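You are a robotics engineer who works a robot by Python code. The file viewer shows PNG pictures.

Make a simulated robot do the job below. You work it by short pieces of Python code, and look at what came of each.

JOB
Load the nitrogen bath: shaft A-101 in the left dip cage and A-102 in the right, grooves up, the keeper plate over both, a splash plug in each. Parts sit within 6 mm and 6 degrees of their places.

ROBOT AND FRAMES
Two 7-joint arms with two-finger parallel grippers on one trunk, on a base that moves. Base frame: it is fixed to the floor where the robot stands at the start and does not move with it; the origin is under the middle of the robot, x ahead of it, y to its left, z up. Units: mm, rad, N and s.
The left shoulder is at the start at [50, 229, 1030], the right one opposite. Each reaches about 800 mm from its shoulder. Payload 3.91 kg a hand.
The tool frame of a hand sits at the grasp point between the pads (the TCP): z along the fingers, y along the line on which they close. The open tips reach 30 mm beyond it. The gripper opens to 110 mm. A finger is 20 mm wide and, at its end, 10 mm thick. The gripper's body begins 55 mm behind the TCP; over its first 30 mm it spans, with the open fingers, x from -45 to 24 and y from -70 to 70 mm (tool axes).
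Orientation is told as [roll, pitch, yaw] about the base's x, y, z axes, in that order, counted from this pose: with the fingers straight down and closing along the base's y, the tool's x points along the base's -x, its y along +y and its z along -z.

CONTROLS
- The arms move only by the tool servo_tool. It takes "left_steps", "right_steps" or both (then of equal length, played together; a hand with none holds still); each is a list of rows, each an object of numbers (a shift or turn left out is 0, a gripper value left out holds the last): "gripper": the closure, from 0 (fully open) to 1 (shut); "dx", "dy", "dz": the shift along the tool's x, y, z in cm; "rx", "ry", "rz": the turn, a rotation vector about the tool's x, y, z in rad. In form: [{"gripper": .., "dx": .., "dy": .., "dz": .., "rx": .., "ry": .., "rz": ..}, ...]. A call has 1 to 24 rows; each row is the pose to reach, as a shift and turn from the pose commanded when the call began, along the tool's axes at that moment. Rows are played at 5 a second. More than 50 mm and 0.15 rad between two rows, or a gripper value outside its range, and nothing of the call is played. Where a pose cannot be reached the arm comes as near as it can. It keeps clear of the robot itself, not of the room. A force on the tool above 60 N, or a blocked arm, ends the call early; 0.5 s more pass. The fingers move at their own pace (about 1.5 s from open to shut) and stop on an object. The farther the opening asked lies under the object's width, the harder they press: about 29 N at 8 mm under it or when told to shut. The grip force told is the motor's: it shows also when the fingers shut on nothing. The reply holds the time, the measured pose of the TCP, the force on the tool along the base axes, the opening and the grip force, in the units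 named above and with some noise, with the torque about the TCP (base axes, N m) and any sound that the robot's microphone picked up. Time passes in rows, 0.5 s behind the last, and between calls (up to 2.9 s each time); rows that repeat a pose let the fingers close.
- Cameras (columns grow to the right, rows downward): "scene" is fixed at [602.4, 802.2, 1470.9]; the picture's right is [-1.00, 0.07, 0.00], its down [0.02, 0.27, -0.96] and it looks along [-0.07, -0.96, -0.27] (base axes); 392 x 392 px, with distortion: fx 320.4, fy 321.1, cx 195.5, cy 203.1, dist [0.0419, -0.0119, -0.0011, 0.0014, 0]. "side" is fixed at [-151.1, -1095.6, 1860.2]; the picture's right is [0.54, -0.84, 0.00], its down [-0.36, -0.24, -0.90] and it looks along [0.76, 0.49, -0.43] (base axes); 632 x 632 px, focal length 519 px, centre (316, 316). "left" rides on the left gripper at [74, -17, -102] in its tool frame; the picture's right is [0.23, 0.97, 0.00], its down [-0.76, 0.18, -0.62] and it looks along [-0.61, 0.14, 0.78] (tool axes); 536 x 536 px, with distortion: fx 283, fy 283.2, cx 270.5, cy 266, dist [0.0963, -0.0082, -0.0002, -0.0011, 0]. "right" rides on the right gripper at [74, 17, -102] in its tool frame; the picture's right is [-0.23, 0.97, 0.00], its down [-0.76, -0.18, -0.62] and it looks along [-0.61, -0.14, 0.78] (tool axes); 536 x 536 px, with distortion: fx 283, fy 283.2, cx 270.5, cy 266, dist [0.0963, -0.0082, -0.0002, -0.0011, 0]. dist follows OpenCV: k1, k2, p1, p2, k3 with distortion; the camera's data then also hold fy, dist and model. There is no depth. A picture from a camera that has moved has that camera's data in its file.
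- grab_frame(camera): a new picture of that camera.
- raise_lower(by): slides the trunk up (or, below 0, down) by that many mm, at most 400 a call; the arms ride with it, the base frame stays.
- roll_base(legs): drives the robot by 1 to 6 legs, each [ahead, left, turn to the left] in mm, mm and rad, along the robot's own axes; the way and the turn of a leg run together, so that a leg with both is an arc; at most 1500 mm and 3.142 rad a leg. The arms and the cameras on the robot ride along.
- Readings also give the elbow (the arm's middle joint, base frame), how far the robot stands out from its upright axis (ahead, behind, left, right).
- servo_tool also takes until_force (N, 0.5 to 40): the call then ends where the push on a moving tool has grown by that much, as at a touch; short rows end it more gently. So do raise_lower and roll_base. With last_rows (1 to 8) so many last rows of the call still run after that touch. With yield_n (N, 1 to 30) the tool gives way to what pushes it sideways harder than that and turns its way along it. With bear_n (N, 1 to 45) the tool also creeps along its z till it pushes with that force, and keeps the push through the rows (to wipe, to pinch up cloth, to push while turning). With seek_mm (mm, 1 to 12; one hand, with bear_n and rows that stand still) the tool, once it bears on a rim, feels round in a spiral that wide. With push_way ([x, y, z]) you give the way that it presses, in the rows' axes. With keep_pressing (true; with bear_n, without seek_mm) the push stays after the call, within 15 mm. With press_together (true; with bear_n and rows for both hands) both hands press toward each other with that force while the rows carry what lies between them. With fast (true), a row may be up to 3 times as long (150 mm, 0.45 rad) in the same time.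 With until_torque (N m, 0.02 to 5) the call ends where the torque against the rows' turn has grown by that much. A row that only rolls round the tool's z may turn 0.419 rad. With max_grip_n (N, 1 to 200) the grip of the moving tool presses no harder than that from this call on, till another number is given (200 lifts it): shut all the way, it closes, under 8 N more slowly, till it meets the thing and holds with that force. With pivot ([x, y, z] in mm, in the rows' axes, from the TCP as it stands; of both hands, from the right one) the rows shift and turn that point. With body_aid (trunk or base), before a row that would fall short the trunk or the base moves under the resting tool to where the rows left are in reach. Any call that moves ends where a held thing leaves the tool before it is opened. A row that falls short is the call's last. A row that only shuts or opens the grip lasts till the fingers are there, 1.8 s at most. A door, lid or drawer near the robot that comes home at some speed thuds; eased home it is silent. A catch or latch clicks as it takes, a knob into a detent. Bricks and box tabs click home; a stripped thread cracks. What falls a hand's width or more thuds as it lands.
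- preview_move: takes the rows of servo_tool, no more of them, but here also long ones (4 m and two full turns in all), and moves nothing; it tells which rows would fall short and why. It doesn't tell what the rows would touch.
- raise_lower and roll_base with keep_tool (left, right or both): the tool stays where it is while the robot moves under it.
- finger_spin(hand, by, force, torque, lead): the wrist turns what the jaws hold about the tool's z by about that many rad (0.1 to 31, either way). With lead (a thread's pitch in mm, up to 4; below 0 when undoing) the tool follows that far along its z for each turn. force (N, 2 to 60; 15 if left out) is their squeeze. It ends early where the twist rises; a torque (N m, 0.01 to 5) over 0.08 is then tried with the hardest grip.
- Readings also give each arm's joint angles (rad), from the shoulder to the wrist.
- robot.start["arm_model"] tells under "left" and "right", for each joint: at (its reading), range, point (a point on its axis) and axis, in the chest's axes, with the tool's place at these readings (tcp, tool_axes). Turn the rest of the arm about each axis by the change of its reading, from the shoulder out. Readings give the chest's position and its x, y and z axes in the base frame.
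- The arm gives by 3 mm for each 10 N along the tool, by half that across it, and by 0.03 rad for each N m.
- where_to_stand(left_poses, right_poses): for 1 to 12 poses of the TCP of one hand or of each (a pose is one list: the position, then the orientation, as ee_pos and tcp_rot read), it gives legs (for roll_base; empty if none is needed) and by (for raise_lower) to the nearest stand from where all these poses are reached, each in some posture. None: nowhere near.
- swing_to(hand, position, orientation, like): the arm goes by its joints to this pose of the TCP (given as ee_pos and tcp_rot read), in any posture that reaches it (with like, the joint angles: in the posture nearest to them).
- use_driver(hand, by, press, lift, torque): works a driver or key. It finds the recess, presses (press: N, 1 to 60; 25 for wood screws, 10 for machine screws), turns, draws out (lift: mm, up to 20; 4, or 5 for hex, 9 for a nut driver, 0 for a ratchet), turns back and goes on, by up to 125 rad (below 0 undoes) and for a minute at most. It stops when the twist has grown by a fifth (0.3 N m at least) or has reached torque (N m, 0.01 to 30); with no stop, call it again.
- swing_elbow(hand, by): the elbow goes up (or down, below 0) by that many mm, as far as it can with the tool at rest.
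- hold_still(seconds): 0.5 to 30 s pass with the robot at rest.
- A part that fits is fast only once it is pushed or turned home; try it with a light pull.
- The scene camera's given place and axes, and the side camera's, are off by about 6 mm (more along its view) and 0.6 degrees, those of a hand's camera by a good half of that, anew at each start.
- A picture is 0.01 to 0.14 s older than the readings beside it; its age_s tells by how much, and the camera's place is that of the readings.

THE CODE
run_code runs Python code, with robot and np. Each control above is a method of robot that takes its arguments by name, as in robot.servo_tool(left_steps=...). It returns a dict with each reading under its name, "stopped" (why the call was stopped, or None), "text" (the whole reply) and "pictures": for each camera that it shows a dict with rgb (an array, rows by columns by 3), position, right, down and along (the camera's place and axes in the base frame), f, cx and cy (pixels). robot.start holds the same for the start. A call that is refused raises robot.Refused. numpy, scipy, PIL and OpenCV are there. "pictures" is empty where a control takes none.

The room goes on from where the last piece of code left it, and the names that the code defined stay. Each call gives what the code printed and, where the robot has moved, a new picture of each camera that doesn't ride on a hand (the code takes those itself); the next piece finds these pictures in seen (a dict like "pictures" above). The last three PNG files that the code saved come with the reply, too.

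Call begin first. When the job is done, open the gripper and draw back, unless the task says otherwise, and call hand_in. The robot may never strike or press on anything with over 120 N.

Request:
begin()

```text
The code runs in /workdir/runs/start0.
time_s: 0.0
left_ee_pos: [465.4, 121.4, 1045.7]
left_tcp_rot: [-0.001, -0.003, 0.001]
left_ft_force: [-0.7, 0.6, 0.0]
left_ft_torque: [-0.02, -0.02, 0.02]
left_grip_width: 110.2
left_grip_force: 0.0
left_joint angles: [1.813, 0.471, -1.251, 1.491, 1.772, -2.011, 1.1]
left_elbow: [324.1, 352.4, 1104.7]
right_ee_pos: [359.8, -209.2, 1036.9]
right_tcp_rot: [0.0, 0.0, 0.0]
right_ft_force: [0.5, 0.4, 0.1]
right_ft_torque: [0.04, 0.02, -0.02]
right_grip_width: 110.2
right_grip_force: 0.0
right_joint angles: [1.834, 0.878, -1.201, 1.981, -1.154, 2.011, -1.913]
right_elbow: [252.9, -456.6, 1090.1]
trunk travel left (down, up): [-250.0, 253.0]
robot x, y, heading: [0.9, 1.2, 0.003]
stands out: [511.0, 295.0, 423.0, 524.0]
chest position: [-1.0, -0.2, 1030.1]
chest axes: [[1.0, 0.0, 0.0], [0.0, 1.0, 0.0], [0.0, 0.0, 1.0]]
at 0 s; pictures: scene, side
```

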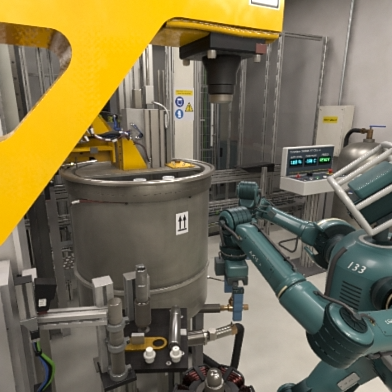

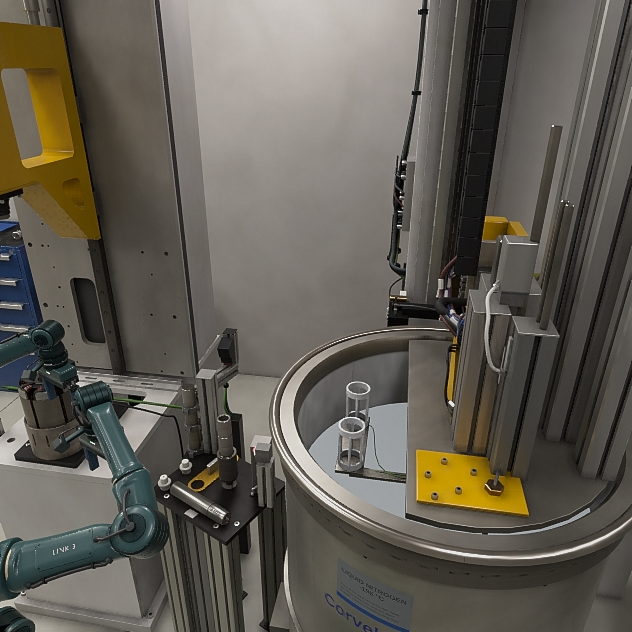

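```python
from PIL import Image
import cv2, json
print(robot.start.keys())
print(robot.start['arm_model'])
def save(p,name,scale=1,crop=None):
    im=Image.fromarray(np.asarray(p['rgb']).astype(np.uint8))
    if crop: im=im.crop(crop)
    if scale!=1: im=im.resize((int(im.width*scale),int(im.height*scale)),Image.BICUBIC)
    im.save(name)
L=robot.grab_frame(camera='left'); R=robot.grab_frame(camera='right')
print(L['text'])
for k,v in L['pictures']['left'].items():
    if k!='rgb': print(k,v)
save(L['pictures']['left'],'l.png',1.5); save(R['pictures']['right'],'r.png',1.5)
save(robot.start['pictures']['side'],'s.png',3,(130,340,430,560))
```

```text
dict_keys(['stopped', 'text', 'time_s', 'left_ee_pos', 'left_tcp_rot', 'left_ft_force', 'left_ft_torque', 'left_grip_width', 'left_grip_force', 'left_joint angles', 'left_elbow', 'right_ee_pos', 'right_tcp_rot', 'right_ft_force', 'right_ft_torque', 'right_grip_width', 'right_grip_force', 'right_joint angles', 'right_elbow', 'trunk travel left (down, up)', 'robot x, y, heading', 'stands out', 'chest position', 'chest axes', 'pictures', 'arm_model'])
{'left': {'at': [1.81375, 0.47176, -1.25053, 1.49016, 1.77186, -2.0101, 1.09903], 'range': [[-1.15192, 2.96706], [-0.40143, 2.56563], [-2.56563, 2.56563], [0.03491, 2.51327], [-2.86234, 2.86234], [-2.00713, 2.00713], [-3.00197, 3.00197]], 'point': [[50.0, 164.6, 0.0], [50.0, 229.0, 0.0], [130.4, 271.3, 19.9], [324.9, 353.0, 74.6], [381.1, 286.0, 119.1], [465.0, 121.5, 205.8], [465.0, 121.5, 150.8]], 'axis': [[0.0, -1.0, 0.0], [-0.2406, 0.0, 0.9706], [-0.8646, -0.4544, -0.2143], [0.3672, -0.2804, -0.8869], [-0.4115, 0.8062, -0.4252], [-0.8907, -0.4546, 0.0001], [0.0001, 0.0, 1.0]], 'slides': [False, False, False, False, False, False, False], 'tcp': [465.0, 121.5, 15.8], 'tool_axes':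 [[-1.0, -0.0001, 0.0001], [-0.0001, 1.0, 0.0], [-0.0001, 0.0, -1.0]]}, 'right': {'at': [1.83452, 0.8786, -1.20096, 1.9813, -1.15384, 2.00992, -1.91218], 'range': [[-1.15192, 2.96706], [-0.40143, 2.56563], [-2.56563, 2.56563], [0.03491, 2.51327], [-2.86234, 2.86234], [-2.00713, 2.00713], [-3.00197, 3.00197]], 'point': [[50.0, -164.6, 0.0], [50.0, -229.0, 0.0], [107.3, -300.6, 15.5], [253.0, -455.7, 62.3], [298.2, -383.2, 110.5], [360.0, -209.2, 197.2], [360.0, -209.2, 142.2]], 'axis': [[0.0, -1.0, 0.0], [0.2607, 0.0, -0.9654], [0.6162, -0.7698, 0.1664], [-0.5117, -0.2307, 0.8276], [0.3031, 0.8529, 0.4252], [-0.9423, 0.3348, 0.0001], [-0.0001, 0.0001, -1.0]], 'slides': [False, False, False, False, False, False, False], 'tcp': [360.0, -209.2, 7.2], 'tool_axes': [[-1.0, 0.0001, 0.0001], [0.0001, 1.0, 0.0001], [-0.0001, 0.0001, -1.0]]}}
taken
position [ 391.1  106.6 1148.3]
right [-2.287e-01  9.735e-01 -2.000e-04]
down [0.7616 0.1791 0.6228]
along [ 0.6064  0.1424 -0.7823]
f 283.0
cx 270.5
cy 266.0
fy 283.2
dist [ 0.0963 -0.0082 -0.0002 -0.0011  0.    ]
model radial
age_s 0.014
at 0 s; pictures: l.png, r.png, s.png
```

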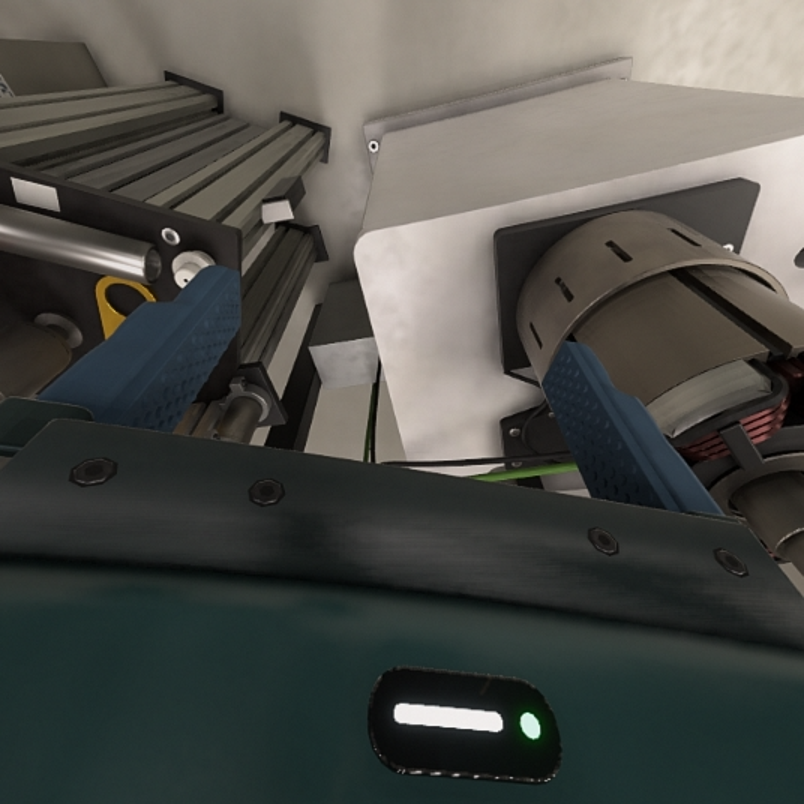

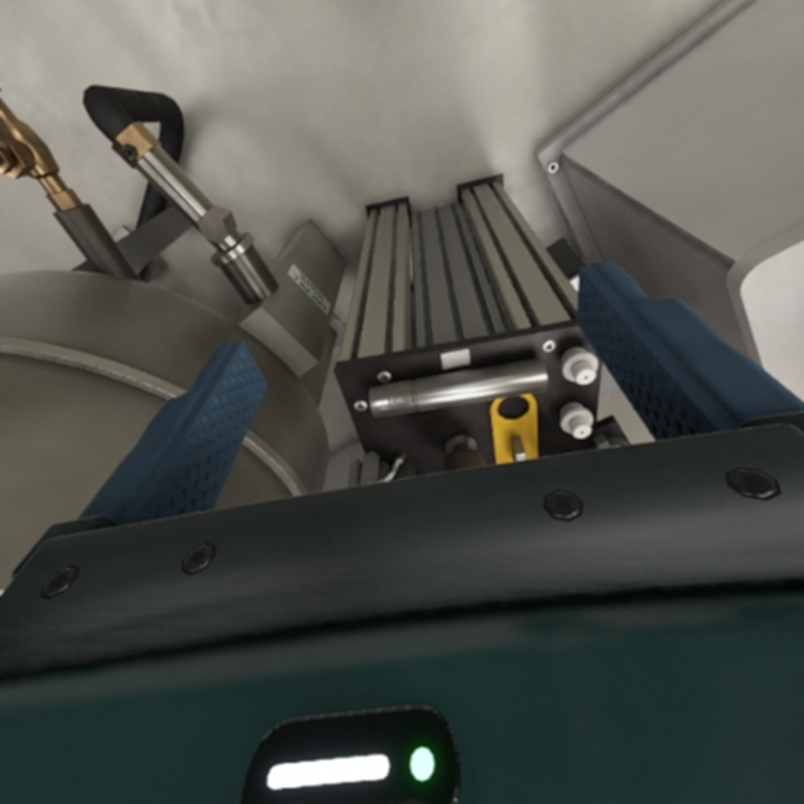

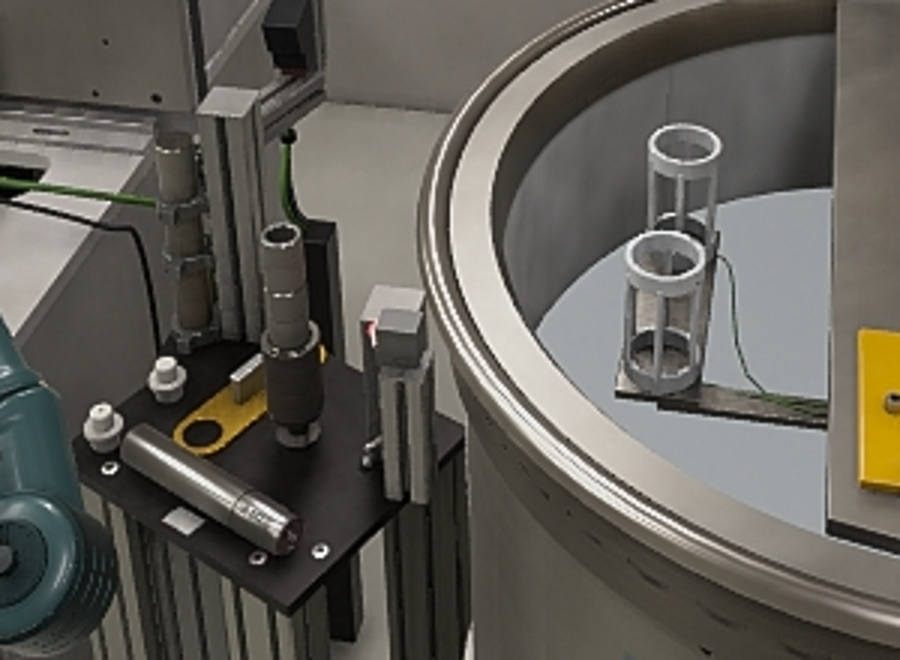

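```python
from scipy.spatial.transform import Rotation as Rot
def ray(p,u,v):
    K=np.array([[p['f'],0,p['cx']],[0,p.get('fy',p['f']),p['cy']],[0,0,1.]])
    d=np.array(p.get('dist',[0,0,0,0,0]),float)
    x=cv2.undistortPointsIter(np.array([[[u,v]]],float),K,d,None,None,(3,50,1e-9))[0,0]
    r=x[0]*np.array(p['right'])+x[1]*np.array(p['down'])+np.array(p['along'])
    return np.array(p['position'],float), r/np.linalg.norm(r)
def proj(p,X):
    X=np.atleast_2d(np.array(X,float))-np.array(p['position'])
    c=np.stack([X@np.array(p['right']),X@np.array(p['down']),X@np.array(p['along'])],1)
    K=np.array([[p['f'],0,p['cx']],[0,p.get('fy',p['f']),p['cy']],[0,0,1.]])
    d=np.array(p.get('dist',[0,0,0,0,0]),float)
    return cv2.projectPoints(c,np.zeros(3),np.zeros(3),K,d)[0][:,0]
def tri(*obs):
    A=np.zeros((3,3));b=np.zeros(3);rs=[]
    for p,u,v in obs:
        o,r=ray(p,u,v);M=np.eye(3)-np.outer(r,r);A+=M;b+=M@o;rs.append((o,M))
    X=np.linalg.solve(A,b)
    return X.round(1),[round(float(np.linalg.norm(M@(X-o))),1) for o,M in rs]
def onz(p,u,v,z):
    o,r=ray(p,u,v);return (o+r*(z-o[2])/r[2]).round(1)
S0=robot.start['pictures']['side'];C0=robot.start['pictures']['scene']
L0=L['pictures']['left'];R0=R['pictures']['right']
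for p in (S0,C0): print({k:v for k,v in p.items() if k!='rgb'})
save(C0,'c.png',6,(80,250,240,392))
save(C0,'c2.png',3,(0,0,392,392))
save(S0,'s.png',7,(145,400,285,545))
```

```text
{'position': array([ -151.1, -1095.6,  1860.2]), 'right': array([ 0.5443, -0.8389,  0.    ]), 'down': array([-0.3625, -0.2352, -0.9018]), 'along': array([ 0.7566,  0.4908, -0.4321]), 'f': 518.7, 'cx': 316.0, 'cy': 316.0, 'age_s': 0.058}
{'position': array([ 602.4,  802.2, 1470.9]), 'right': array([-0.9976,  0.069 ,  0.    ]), 'down': array([ 0.0188,  0.2712, -0.9624]), 'along': array([-0.0664, -0.9601, -0.2718]), 'f': 320.4, 'cx': 195.5, 'cy': 203.1, 'fy': 321.1, 'dist': array([ 0.0419, -0.0119, -0.0011,  0.0014,  0.    ]), 'model': 'radial', 'age_s': 0.051}
at 0 s; pictures: c.png, c2.png, s.png
```

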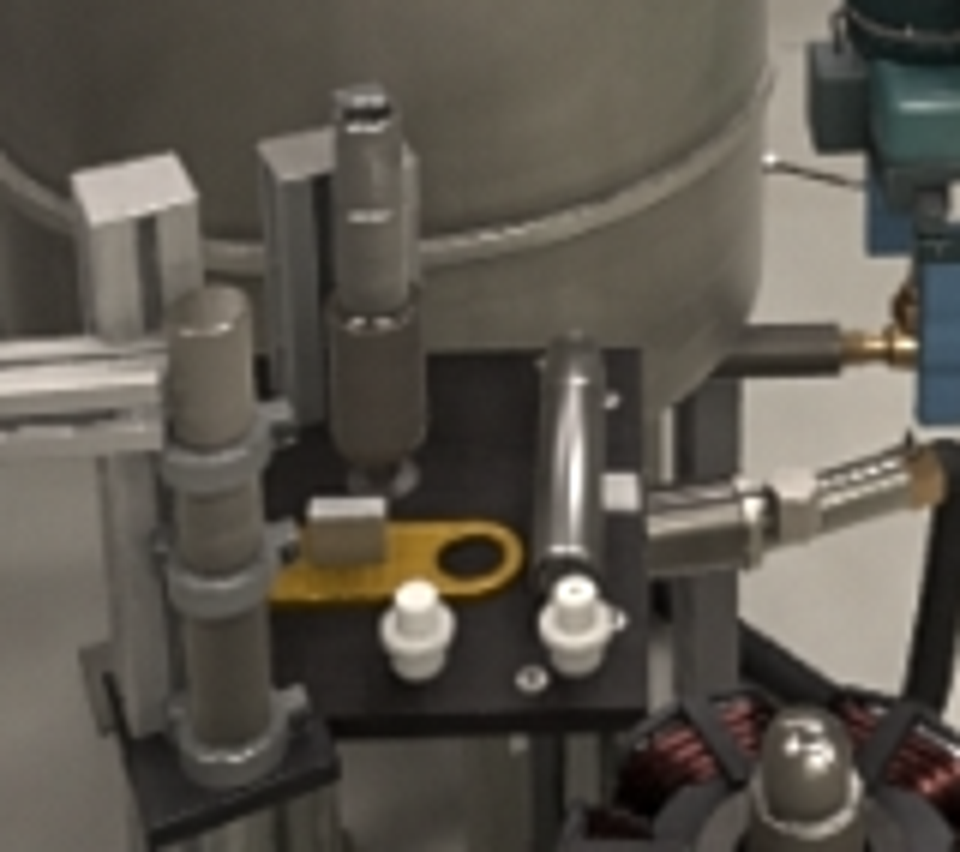

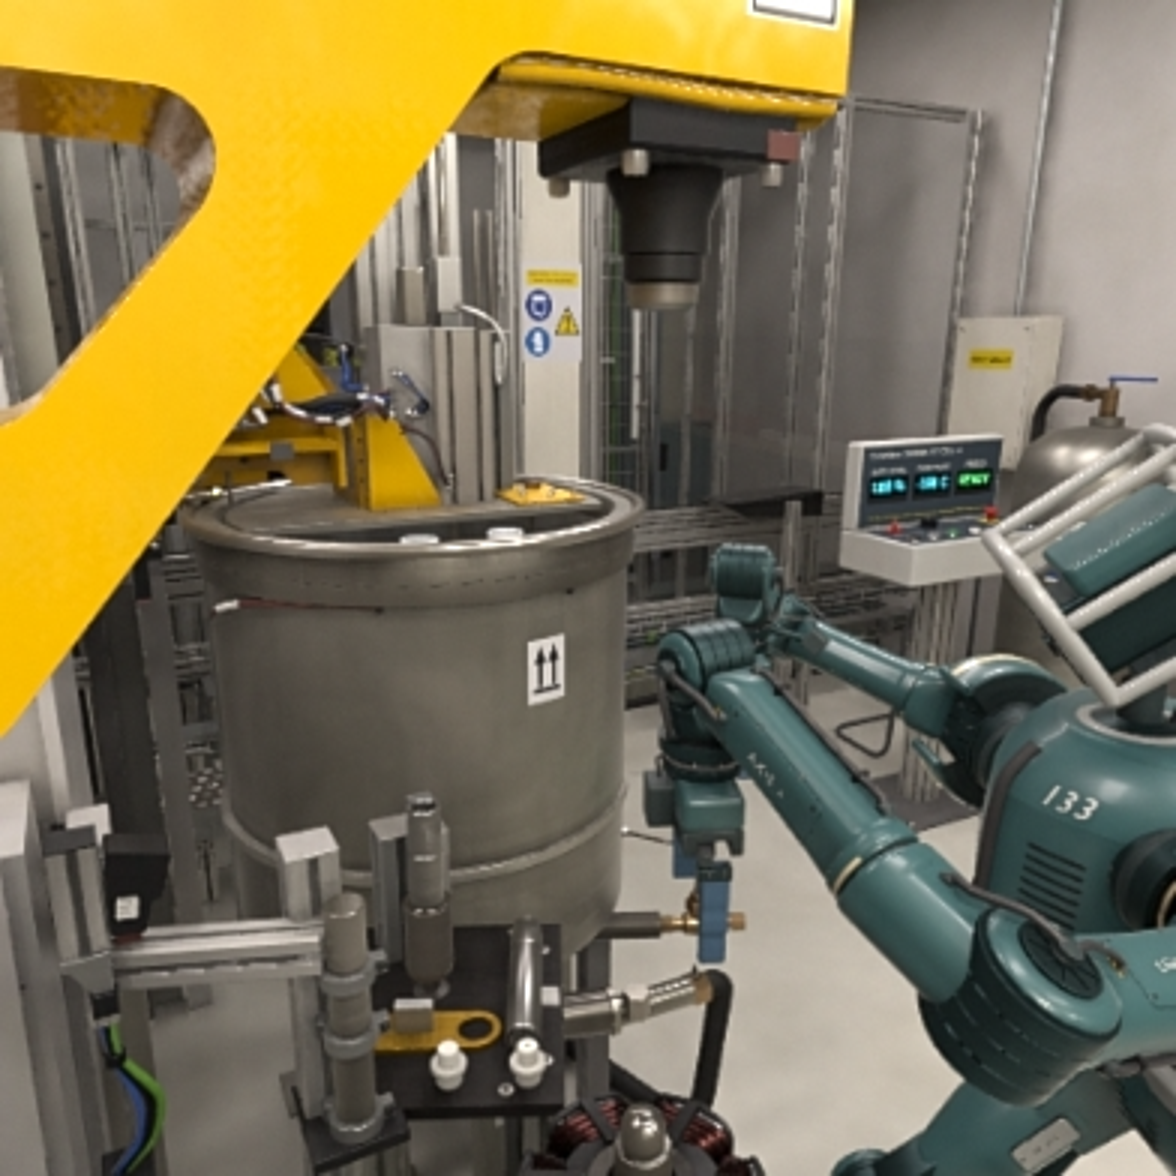

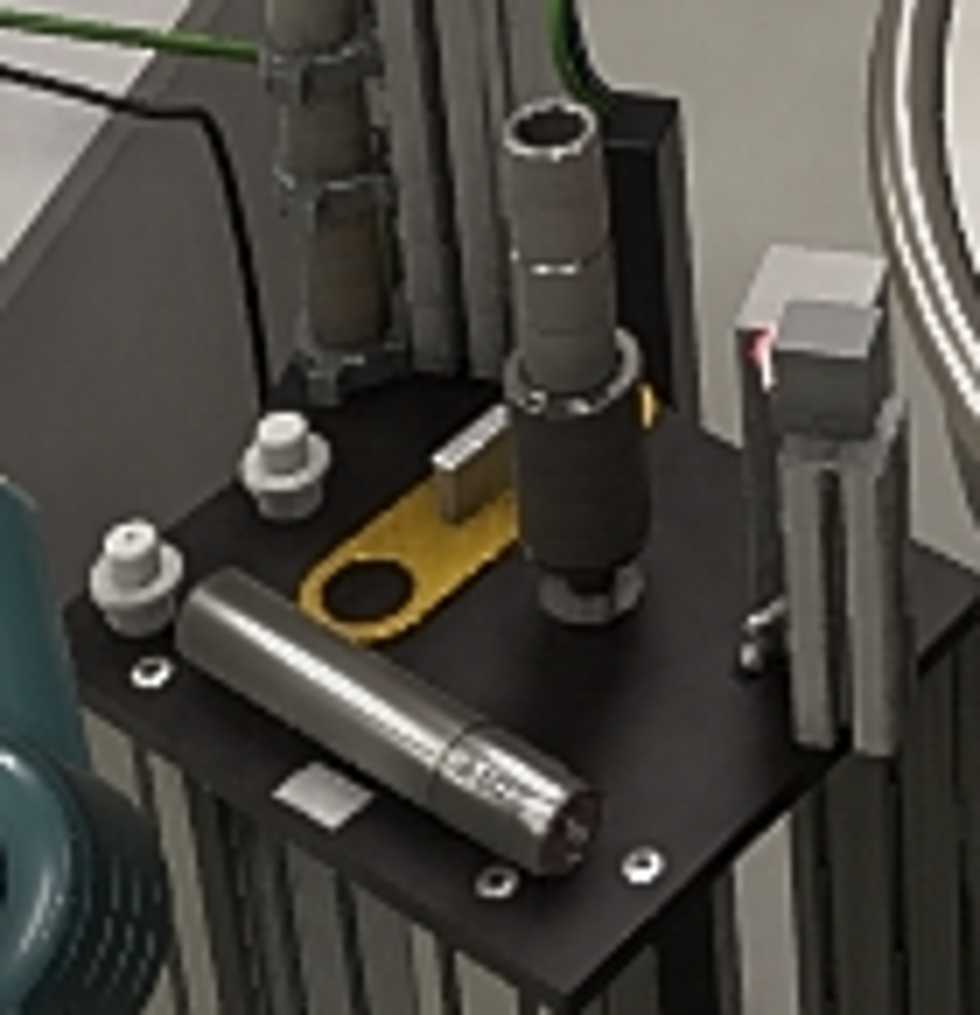

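```python
def cp(o,s,u,v): return (o[0]+(u+.5)/s-.5,o[1]+(v+.5)/s-.5)
sd=lambda u,v:(S0,)+cp((145,400),7,u,v)
sd3=lambda u,v:(S0,)+cp((130,340),3,u,v)
sc=lambda u,v:(C0,)+cp((80,250),6,u,v)
sc3=lambda u,v:(C0,)+cp((0,0),3,u,v)
rr=lambda u,v:(R0,)+cp((0,0),1.5,u,v)
print('plug1',tri(sd(130,537),sc(575,590),rr(587,378)))
print('plug2',tri(sd(282,425),sc(416,592),rr(583,431)))
print('stand top',tri(sd(550,128),sc(362,105)))
print('stand collar',tri(sd(572,372),sc(375,305)))
print('stand foot',tri(sd(592,595),sc(383,478)))
print('post top',tri(sd3(175,140),sc(210,305)))
print('cageL',tri(sd3(685,143),sc3(420,537)))
print('cageR',tri(sd3(665,255),sc3(505,531)))
print('keeper hole',tri(sd(368,592),sc(470,555),rr(514,407)))
print('lying end+y',tri(sd(205,605),sc(568,575),rr(547,378)))
print('lying end-y',tri(sd(572,830),sc(575,355),rr(375,401)))
print('corner',tri(sd(570,995),sc(643,348),rr(335,362)))
print('sensor top',tri(sd(810,285),sc(300,150)))
print('prof top',tri(sd3(228,100),sc(135,185)))
```

```text
plug1 (array([604.9, -60.1, 751.1]), [2.3, 2.0, 2.1])
plug2 (array([688.7, -63.2, 751.3]), [2.0, 2.1, 3.3])
stand top (array([ 722.9, -213.3,  957.2]), [1.8, 1.8])
stand collar (array([ 722. , -212.2,  829.3]), [0.4, 0.4])
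stand foot (array([ 721.1, -214.2,  708.5]), [2.0, 2.0])
post top (array([777.4, -14.6, 959.5]), [2.0, 2.0])
cageL (array([ 755.4, -623.4, 1186.8]), [1.6, 1.6])
cageR (array([ 629.5, -677. , 1183.4]), [1.1, 1.1])
keeper hole (array([ 663.9, -136.7,  713. ]), [1.8, 3.0, 2.6])
lying end+y (array([609.4, -97.8, 730.2]), [2.3, 1.4, 1.6])
lying end-y (array([ 603.7, -307.8,  724.9]), [0.6, 1.8, 2.1])
corner (array([ 555.6, -346.5,  701. ]), [2.3, 3.9, 5.8])
sensor top (array([ 773.6, -303.6,  882.2]), [1.8, 1.8])
prof top (array([ 817.8,  -56.2, 1001. ]), [2.2, 2.2])
at 0 s; pictures: none, as the robot has not moved
```

```python
from scipy.optimize import least_squares
sp=[(270,415),(283,372),(320,345),(360,332),(400,326),(285,465),(330,515),(400,550),(480,568),(560,566),(610,552)]
cpx=[cp((0,0),3,*q) for q in [(180,512),(215,545),(300,556),(400,560),(500,556),(600,537),(645,507),(610,485)]]
def res(x):
    o=[np.linalg.norm(onz(S0,u,v,x[2])[:2]-x[:2])-x[3] for u,v in sp]
    return o
for z in (1150,1170,1190,1210):
    r=least_squares(lambda x:res([x[0],x[1],z,x[2]]) ,[850,-850,400],diff_step=1e-2)
    c=r.x; 
    print(z,c.round(),np.round(r.fun), [round(np.linalg.norm(onz(C0,u,v,z)[:2]-c[:2])-c[2]) for u,v in cpx])
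print('rotor top',tri((S0,35,372),sc3(640,1110)))
print('press nose',tri((S0,2,218),sc3(663,305)))
save(S0,'s.png',5,(300,350,460,500))
save(S0,'s2.png',3,(0,280,300,632))
```

```text
1150 [ 851. -823.  427.] [-6.  5.  3. -2. -0. -4.  4.  2.  1. -1. -1.] [41, -175, -245, -222, -149, -46, 124, 281]
1170 [ 823. -831.  415.] [-6.  4.  3. -2. -0. -4.  4.  2.  1. -1. -1.] [-10, -119, -140, -119, -82, -42, 50, 160]
1190 [ 795. -838.  403.] [-5.  4.  2. -2. -0. -4.  3.  2.  1. -1. -1.] [-28, -38, -32, -13, 4, -5, 2, 49]
1210 [ 766. -846.  391.] [-5.  4.  2. -2. -0. -4.  3.  2.  1. -1. -1.] [-7, 57, 78, 95, 99, 60, -8, -43]
rotor top (array([ 525.8,  342.9, 1032.5]), [15.0, 15.0])
press nose (array([ 543. ,  371.3, 1488.1]), [5.0, 5.0])
at 0 s; pictures: s.png, s2.png
```

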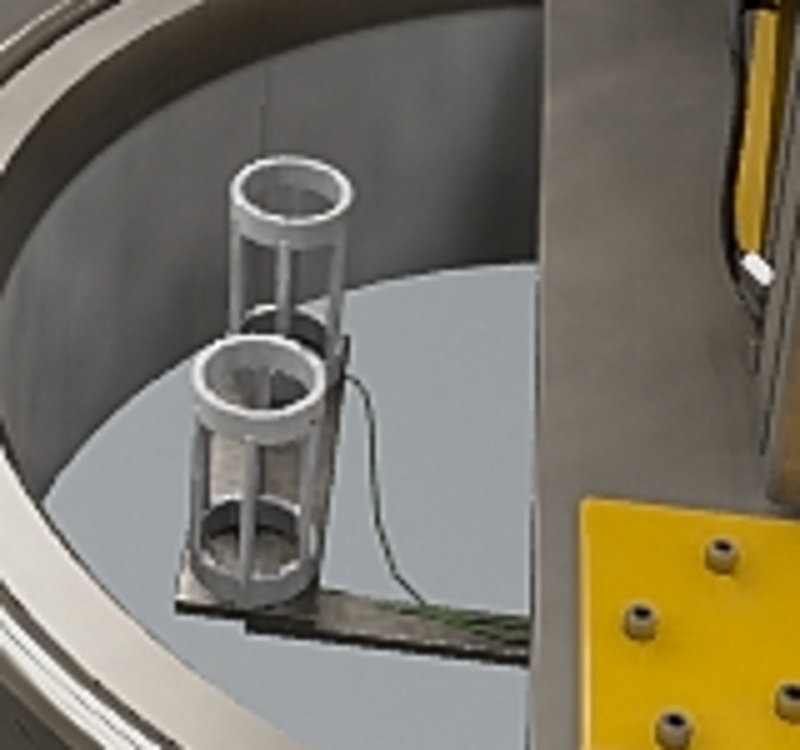

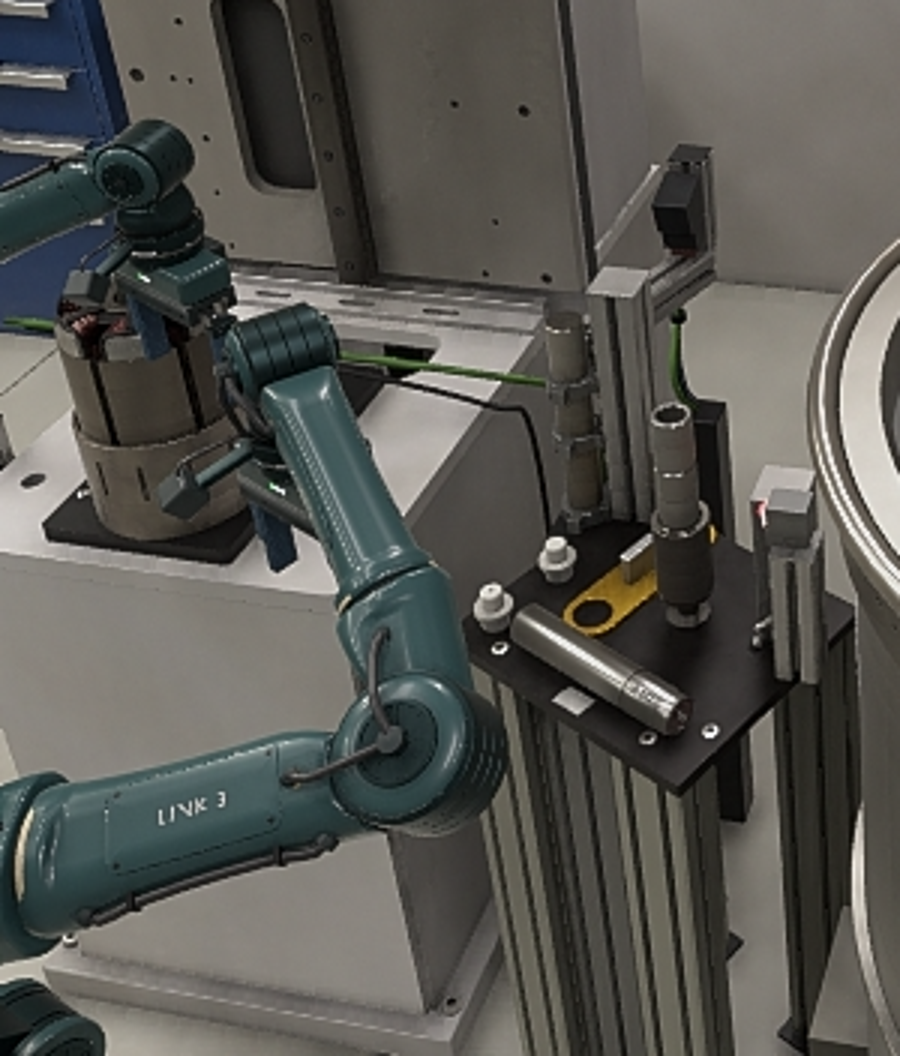

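```python
ll=lambda u,v:(L0,)+cp((0,0),1.5,u,v)
s2=lambda u,v:(S0,)+cp((0,280),3,u,v)
print('ped top corner',tri(ll(360,235),s2(375,598),rr(733,265)))
print('ped foot corner',tri(ll(365,125),rr(538,152)))
print('ped foot far',onz(*ll(632,57),30))
print('leg',onz(*rr(367,205),10),onz(*rr(502,176),10))
print('hose',tri(rr(130,145),sc3(705,990)),tri(rr(65,205),sc3(660,925)))
R00=np.diag([-1.,1,-1])
def Rm(rpy): return Rot.from_euler('xyz',rpy).as_matrix()@R00
def rpy(R): return Rot.from_matrix(R@R00).as_euler('xyz')
st={}
def upd(r):
    for k,v in r.items():
        if k not in('pictures','text'): st[k]=v
    return r
upd(robot.start)
def pose(h): return np.array(st[h+'_ee_pos'],float),Rm(st[h+'_tcp_rot'])
def show(h=None):
    for hh in ([h] if h else ['left','right']):
        print(hh,'pos',st[hh+'_ee_pos'],'rot',st[hh+'_tcp_rot'],'F',st[hh+'_ft_force'],'T',st[hh+'_ft_torque'],'w',st[hh+'_grip_width'],'gf',st[hh+'_grip_force'],'\n   q',st[hh+'_joint angles'],'elbow',st[hh+'_elbow'])
    print('   stopped',st.get('stopped'),'base',st['robot x, y, heading'],'chest',st['chest position'],'t',st['time_s'])
def mkrows(h,P,R,step=30,rstep=0.1,grip=None,n=None,start=None):
    p0,R0_=pose(h) if start is None else start
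    d=R0_.T@(np.array(P,float)-p0); rv=Rot.from_matrix(R0_.T@R).as_rotvec()
    if n is None: n=max(1,int(np.ceil(max(np.linalg.norm(d)/step,np.linalg.norm(rv)/rstep))))
    rows=[]
    for i in range(1,n+1):
        a=i/n; row=dict(dx=d[0]*a/10,dy=d[1]*a/10,dz=d[2]*a/10,rx=rv[0]*a,ry=rv[1]*a,rz=rv[2]*a)
        if grip is not None: row['gripper']=grip
        rows.append({k:float(v) for k,v in row.items()})
    return rows
def goto(h,P,R=None,step=30,rstep=0.1,grip=None,quiet=False,**kw):
    if R is None: R=pose(h)[1]
    R=np.array(R,float)
    if R.ndim==1: R=Rm(R)
    for it in range(6):
        rows=mkrows(h,P,R,step,rstep,grip)
        r=upd(robot.servo_tool(**{h+'_steps':rows[:24]},**kw))
        if r['stopped'] or len(rows)<=24: break
    p,Rn=pose(h)
    e=np.linalg.norm(p-P);er=np.linalg.norm(Rot.from_matrix(Rn.T@R).as_rotvec())
    if r['stopped'] or e>6 or er>0.04: print('!!',round(e,1),round(er,3),r['text'][:600])
    if not quiet: show(h)
    return r
def prev(h,P,R):
    R=np.array(R,float)
    if R.ndim==1: R=Rm(R)
    rows=mkrows(h,P,R,n=8)
    r=robot.preview_move(**{h+'_steps':rows}); print(r['text']); return r
def grab(c):
    r=robot.grab_frame(camera=c); return r['pictures'][c]
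prev('right',[550,-220,900],[0,0,0])
```

```text
ped top corner (array([551.4,  92.6, 689.6]), [6.6, 18.8, 12.4])
ped foot corner (array([534.6,  51. ,  21.9]), [4.6, 4.6])
ped foot far [319.9 546.7  30. ]
leg [ 545.9 -354.1   10. ] [560.3 -27.2  10. ]
hose (array([ 306.3, -614.6,  386.3]), [5.7, 5.7]) (array([ 361.3, -732.8,  433.3]), [2.1, 2.1])
every row is in reach
at 0 s; pictures: scene, side
```

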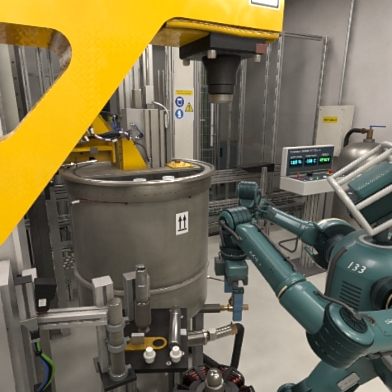

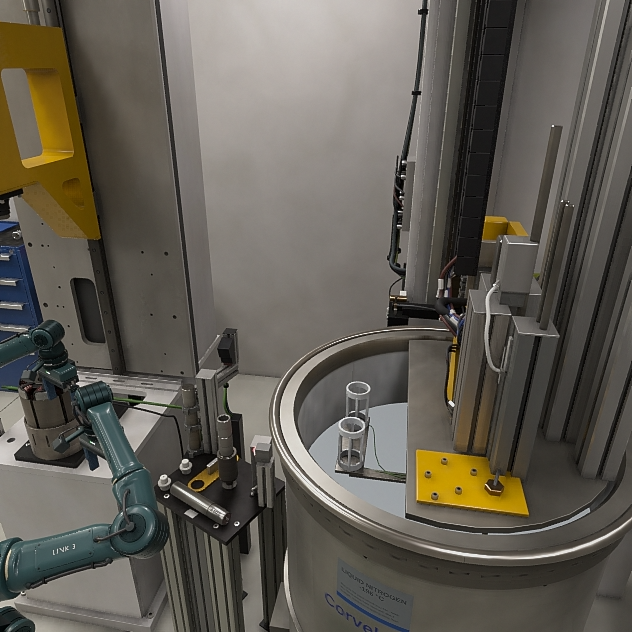

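```python
goto('right',[545,-220,900],[0,-0.15,0])
R1=grab('right'); save(R1,'r.png',2.2,(0,0,536,360))
```

```text
right pos [544.9, -219.2, 901.1] rot [0.0, -0.145, 0.001] F [-0.3, 0.1, -0.7] T [-0.01, 0.0, 0.0] w 110.2 gf 0.0 
   q [1.691, 0.721, -1.564, 1.513, -1.59, 1.56, -2.351] elbow [293.0, -418.5, 1058.6]
   stopped None base [0.9, 1.2, 0.003] chest [-1.1, -0.3, 1030.0] t 2.1
at 2 s; pictures: scene, side, r.png
```

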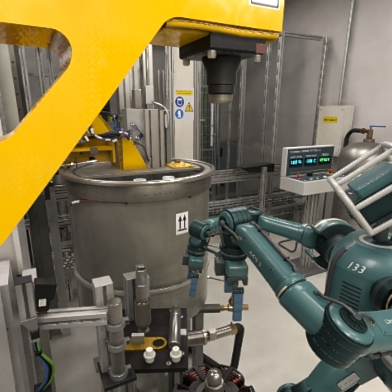

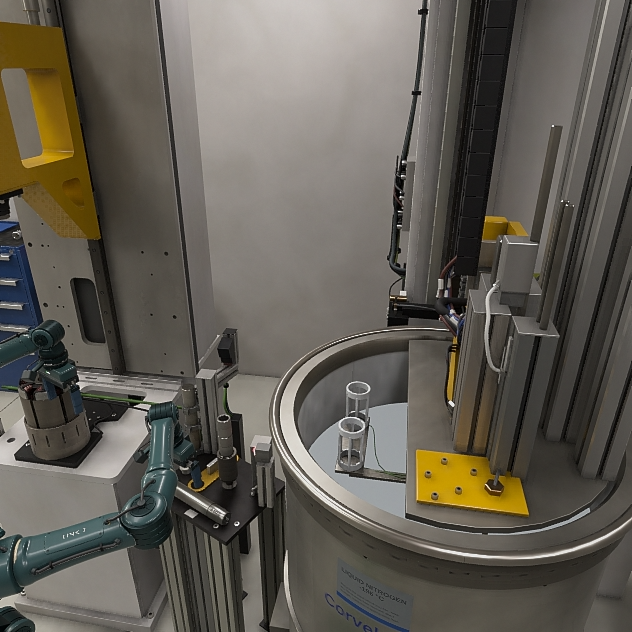

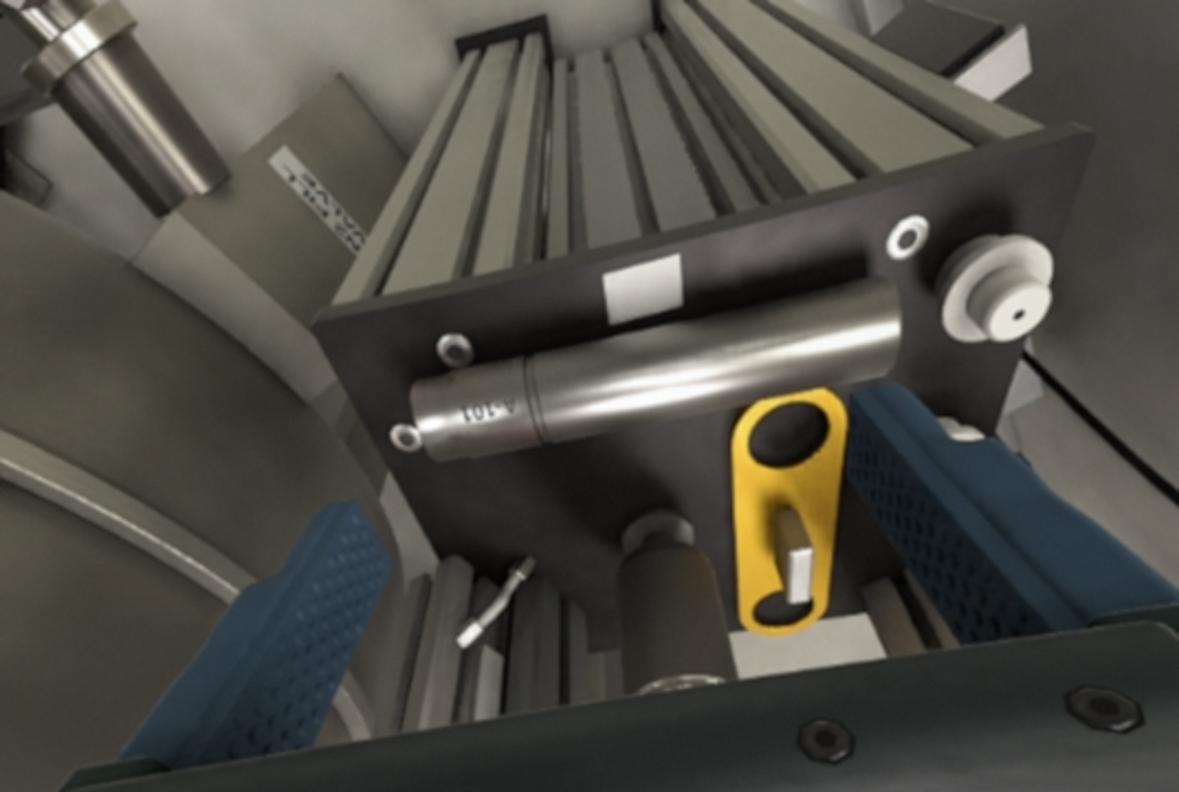

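```python
goto('right',[600,-215,990],[0,-0.8,0])
R2=grab('right'); save(R2,'r.png',2.2,(0,0,536,360))
```

```text
right pos [599.6, -215.8, 991.3] rot [0.0, -0.807, 0.001] F [0.5, -0.4, -0.2] T [-0.04, 0.0, -0.02] w 110.2 gf 0.1 
   q [1.761, 0.826, -1.541, 1.749, -2.075, 1.239, -2.142] elbow [268.6, -443.3, 1075.0]
   stopped None base [0.9, 1.2, 0.003] chest [0.5, -0.5, 1033.2] t 4.0
at 4 s; pictures: scene, side, r.png
```

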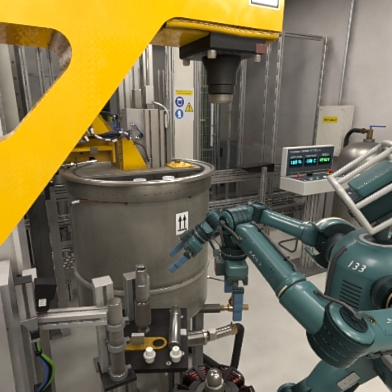

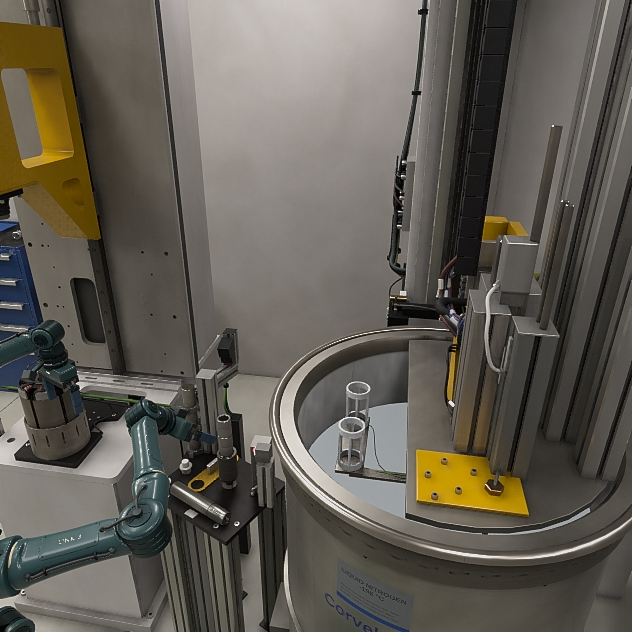

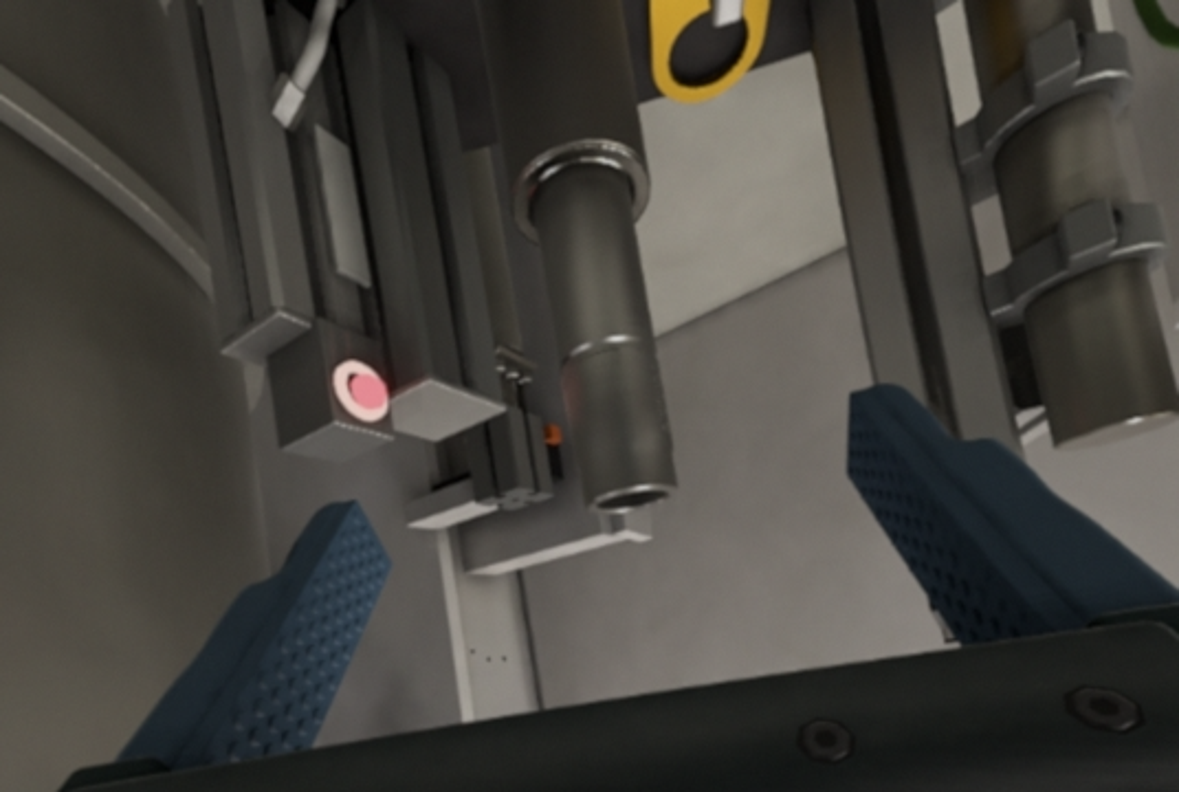

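```python
goto('right',[420,-260,900],[0,0.35,0])
R3=grab('right'); save(R3,'r.png',2,(0,0,536,360))
L3=grab('left')
print(robot.where_to_stand(right_poses=[[755,-623,1400,0,-0.8,-0.6],[629,-677,1400,0,-0.8,-0.6],[755,-623,1240,0,-0.8,-0.6]])['text'])
```

```text
right pos [420.0, -258.4, 899.0] rot [0.0, 0.354, -0.002] F [0.0, 0.4, -0.1] T [-0.01, 0.05, 0.0] w 110.2 gf 0.0 
   q [1.679, 0.888, -1.583, 1.674, -1.236, 1.88, -2.304] elbow [260.9, -456.9, 1054.3]
   stopped None base [0.9, 1.2, 0.003] chest [1.3, 0.5, 1033.1] t 6.9
legs: [[225.0, -225.0, 0.0]]
by: 200.0
at 7 s; pictures: scene, side, r.png
```

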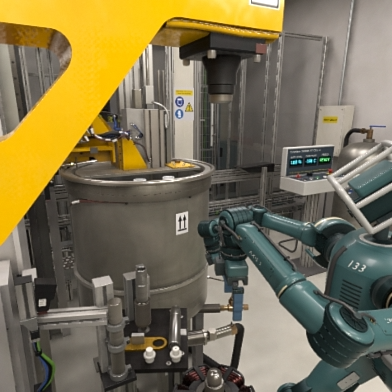

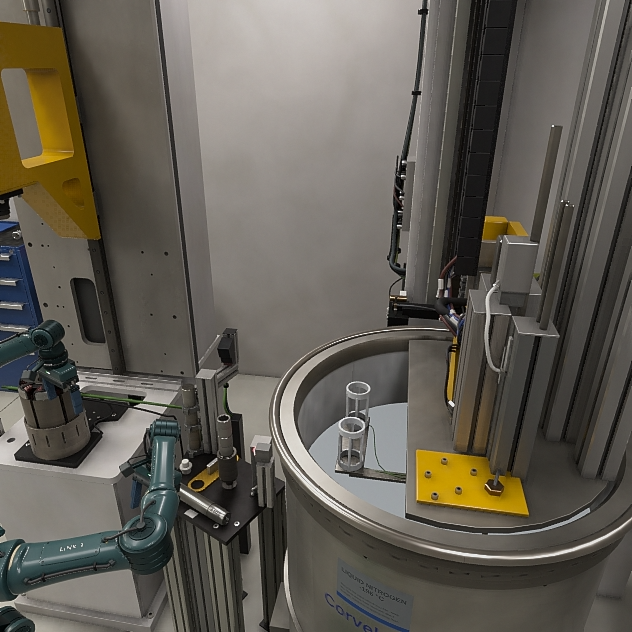

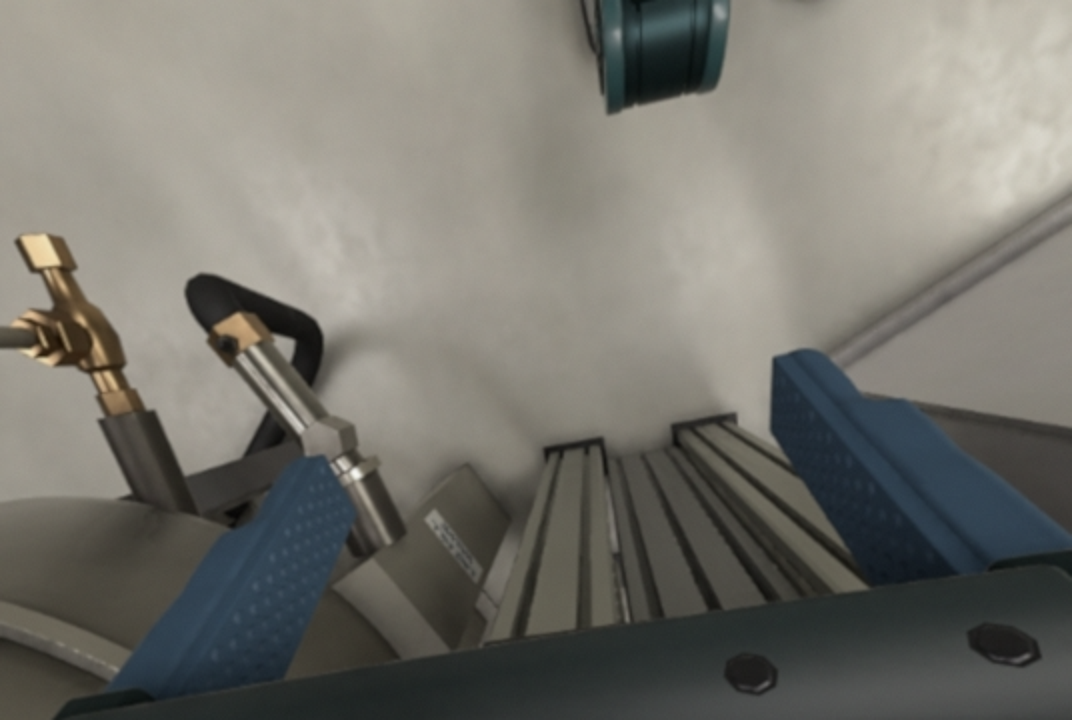

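```python
r3=lambda u,v:(R3,)+cp((0,0),2,u,v)
print('hose bend',tri(r3(203,285),rr(100,97)))
print('hose low',tri(r3(315,330),rr(172,100)))
print('valve tip',tri(r3(40,240),sc3(745,920)))
print('box corner',tri(r3(468,463),rr(310,219)))
print('leg',tri(r3(545,447),rr(367,205)),tri(r3(736,413),rr(502,175)))
goto('right',[420,-260,800],[0,0.7,0])
R4=grab('right'); save(R4,'r.png',2,(0,0,536,360))
```

```text
hose bend (array([ 257. , -610.4,  408.5]), [2.6, 2.6])
hose low (array([ 270.9, -714.4,  -31.1]), [1.9, 1.9])
valve tip (array([ 207.7, -715.7,  450.3]), [2.3, 2.3])
box corner (array([ 545.9, -501.5,   10.4]), [0.8, 0.8])
leg (array([ 547.1, -356. ,    3.2]), [1.0, 1.0]) (array([552.5, -30.6,  32.9]), [0.2, 0.2])
right pos [418.9, -262.0, 799.9] rot [0.002, 0.697, 0.002] F [0.1, 0.7, 0.0] T [0.03, -0.02, 0.0] w 110.2 gf 0.0 
   q [1.531, 0.724, -1.782, 1.356, -1.133, 1.897, -2.487] elbow [294.7, -419.7, 1014.6]
   stopped None base [0.9, 1.2, 0.003] chest [-0.2, -0.3, 1029.7] t 8.3
at 8 s; pictures: scene, side, r.png
```

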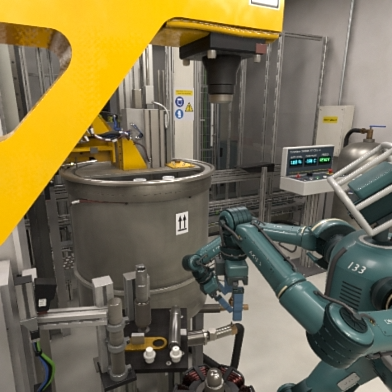

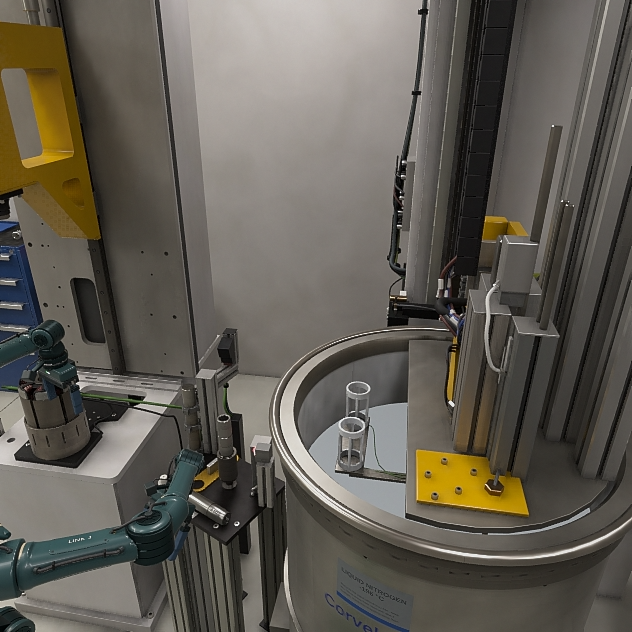

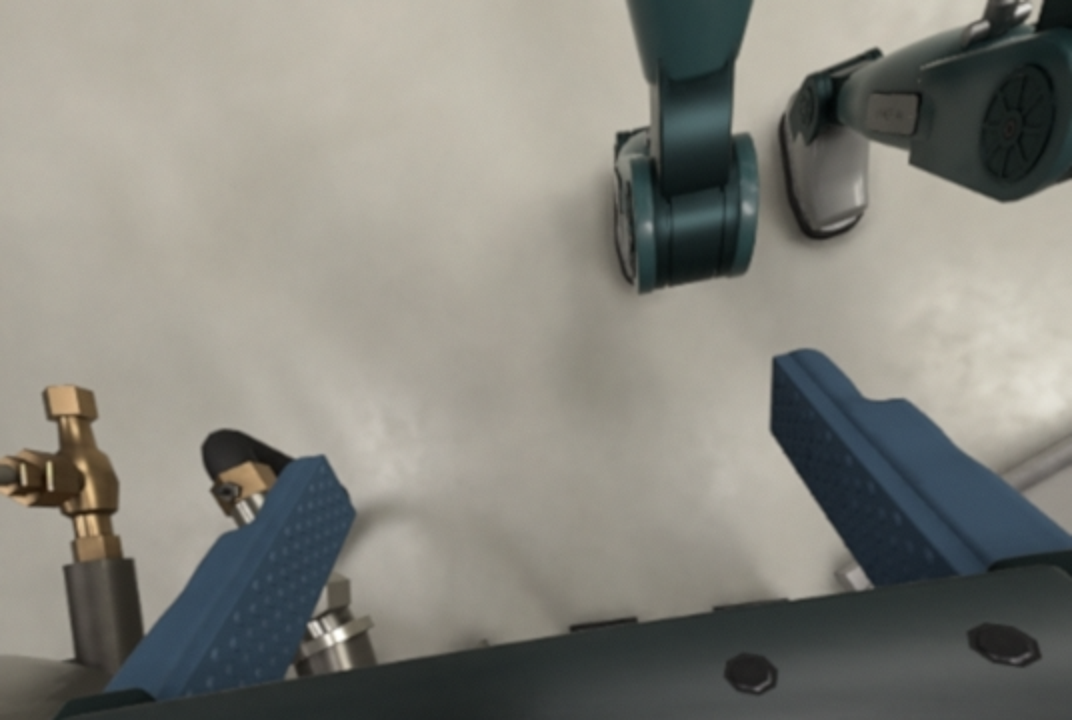

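```python
r4=lambda u,v:(R4,)+cp((0,0),2,u,v)
print('knee',tri(r3(614,112),r4(642,292)),tri(r3(712,92),r4(742,273)))
print('toe L',onz(*r4(825,238),10),'R',onz(*r4(630,282),10))
AM=robot.start['arm_model']
def fk(h,q,chest=None,head=0):
    m=AM[h];T=np.eye(4);pts=[]
    for i in range(7):
        a=np.array(m['axis'][i]);a=a/np.linalg.norm(a);p=np.array(m['point'][i])
        pts.append((T@np.r_[p,1])[:3])
        Ri=Rot.from_rotvec(a*(q[i]-m['at'][i])).as_matrix()
        Ti=np.eye(4);Ti[:3,:3]=Ri;Ti[:3,3]=p-Ri@p;T=T@Ti
    P=(T@np.r_[m['tcp'],1])[:3];R=T[:3,:3]@np.array(m['tool_axes']).T
    pts=np.array(pts)
    if chest is not None:
        H=Rot.from_euler('z',head).as_matrix();P=H@P+chest;R=H@R;pts=pts@H.T+chest
    return P,R,pts
P,R,pts=fk('right',st['right_joint angles'],np.array(st['chest position']))
print(P,rpy(R),pts[3])
def ik(h,P,R,chest,head=0,q0=None,elz=None,w=0.5):
    R=np.array(R,float)
    if R.ndim==1:R=Rm(R)
    rg=np.array(AM[h]['range']);q0=np.array(st[h+'_joint angles'] if q0 is None else q0)
    q0=np.clip(q0,rg[:,0]+.02,rg[:,1]-.02)
    def f(q):
        p,r,pts=fk(h,q,np.array(chest,float),head)
        e=np.r_[p-P,200*Rot.from_matrix(r@R.T).as_rotvec(),w*(q-q0)]
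        if elz is not None:e=np.r_[e,0.02*(pts[3][2]-elz)]
        return e
    s=least_squares(f,q0,bounds=(rg[:,0]+.01,rg[:,1]-.01))
    p,r,pts=fk(h,s.x,np.array(chest,float),head)
    return s.x.round(2),round(np.linalg.norm(s.fun[:6]),1),pts[3].round(),pts[5].round()
for q in ([0,0.15,0,0.3,0,0,0],[0.0,0.2,0,1.57,0,0,0],[-0.3,0.2,0,2.0,0,0,0]):
    P,R,pts=fk('left',q,np.array([0,0,1030.]));print(q,P.round(),rpy(R).round(2),pts[3].round(),pts[5].round())
```

```text
knee (array([ 201.4, -187.4,  377.7]), [0.3, 0.3]) (array([ 215.7, -104.7,  398.6]), [0.7, 0.7])
toe L [ 41.6 119.6  10. ] R [  29.7 -164.2   10. ]
[ 419.57950377 -262.95092513  799.73824729] [ 0.00262924  0.69782216 -0.00185063] [ 294.62420487 -419.95399026 1015.7447753 ]
[0, 0.15, 0, 0.3, 0, 0, 0] [196. 346. 255.] [ 0.16 -0.3  -0.05] [ 70. 275. 723.] [140. 319. 434.]
[0.0, 0.2, 0, 1.57, 0, 0, 0] [560. 295. 706.] [ 1.57 -1.37 -1.57] [ 70. 291. 726.] [370. 295. 706.]
[-0.3, 0.2, 0, 2.0, 0, 0, 0] [467. 254. 774.] [ 2.14 -1.34 -2.21] [-21. 291. 734.] [279. 269. 751.]
at 8 s; pictures: none, as the robot has not moved
```

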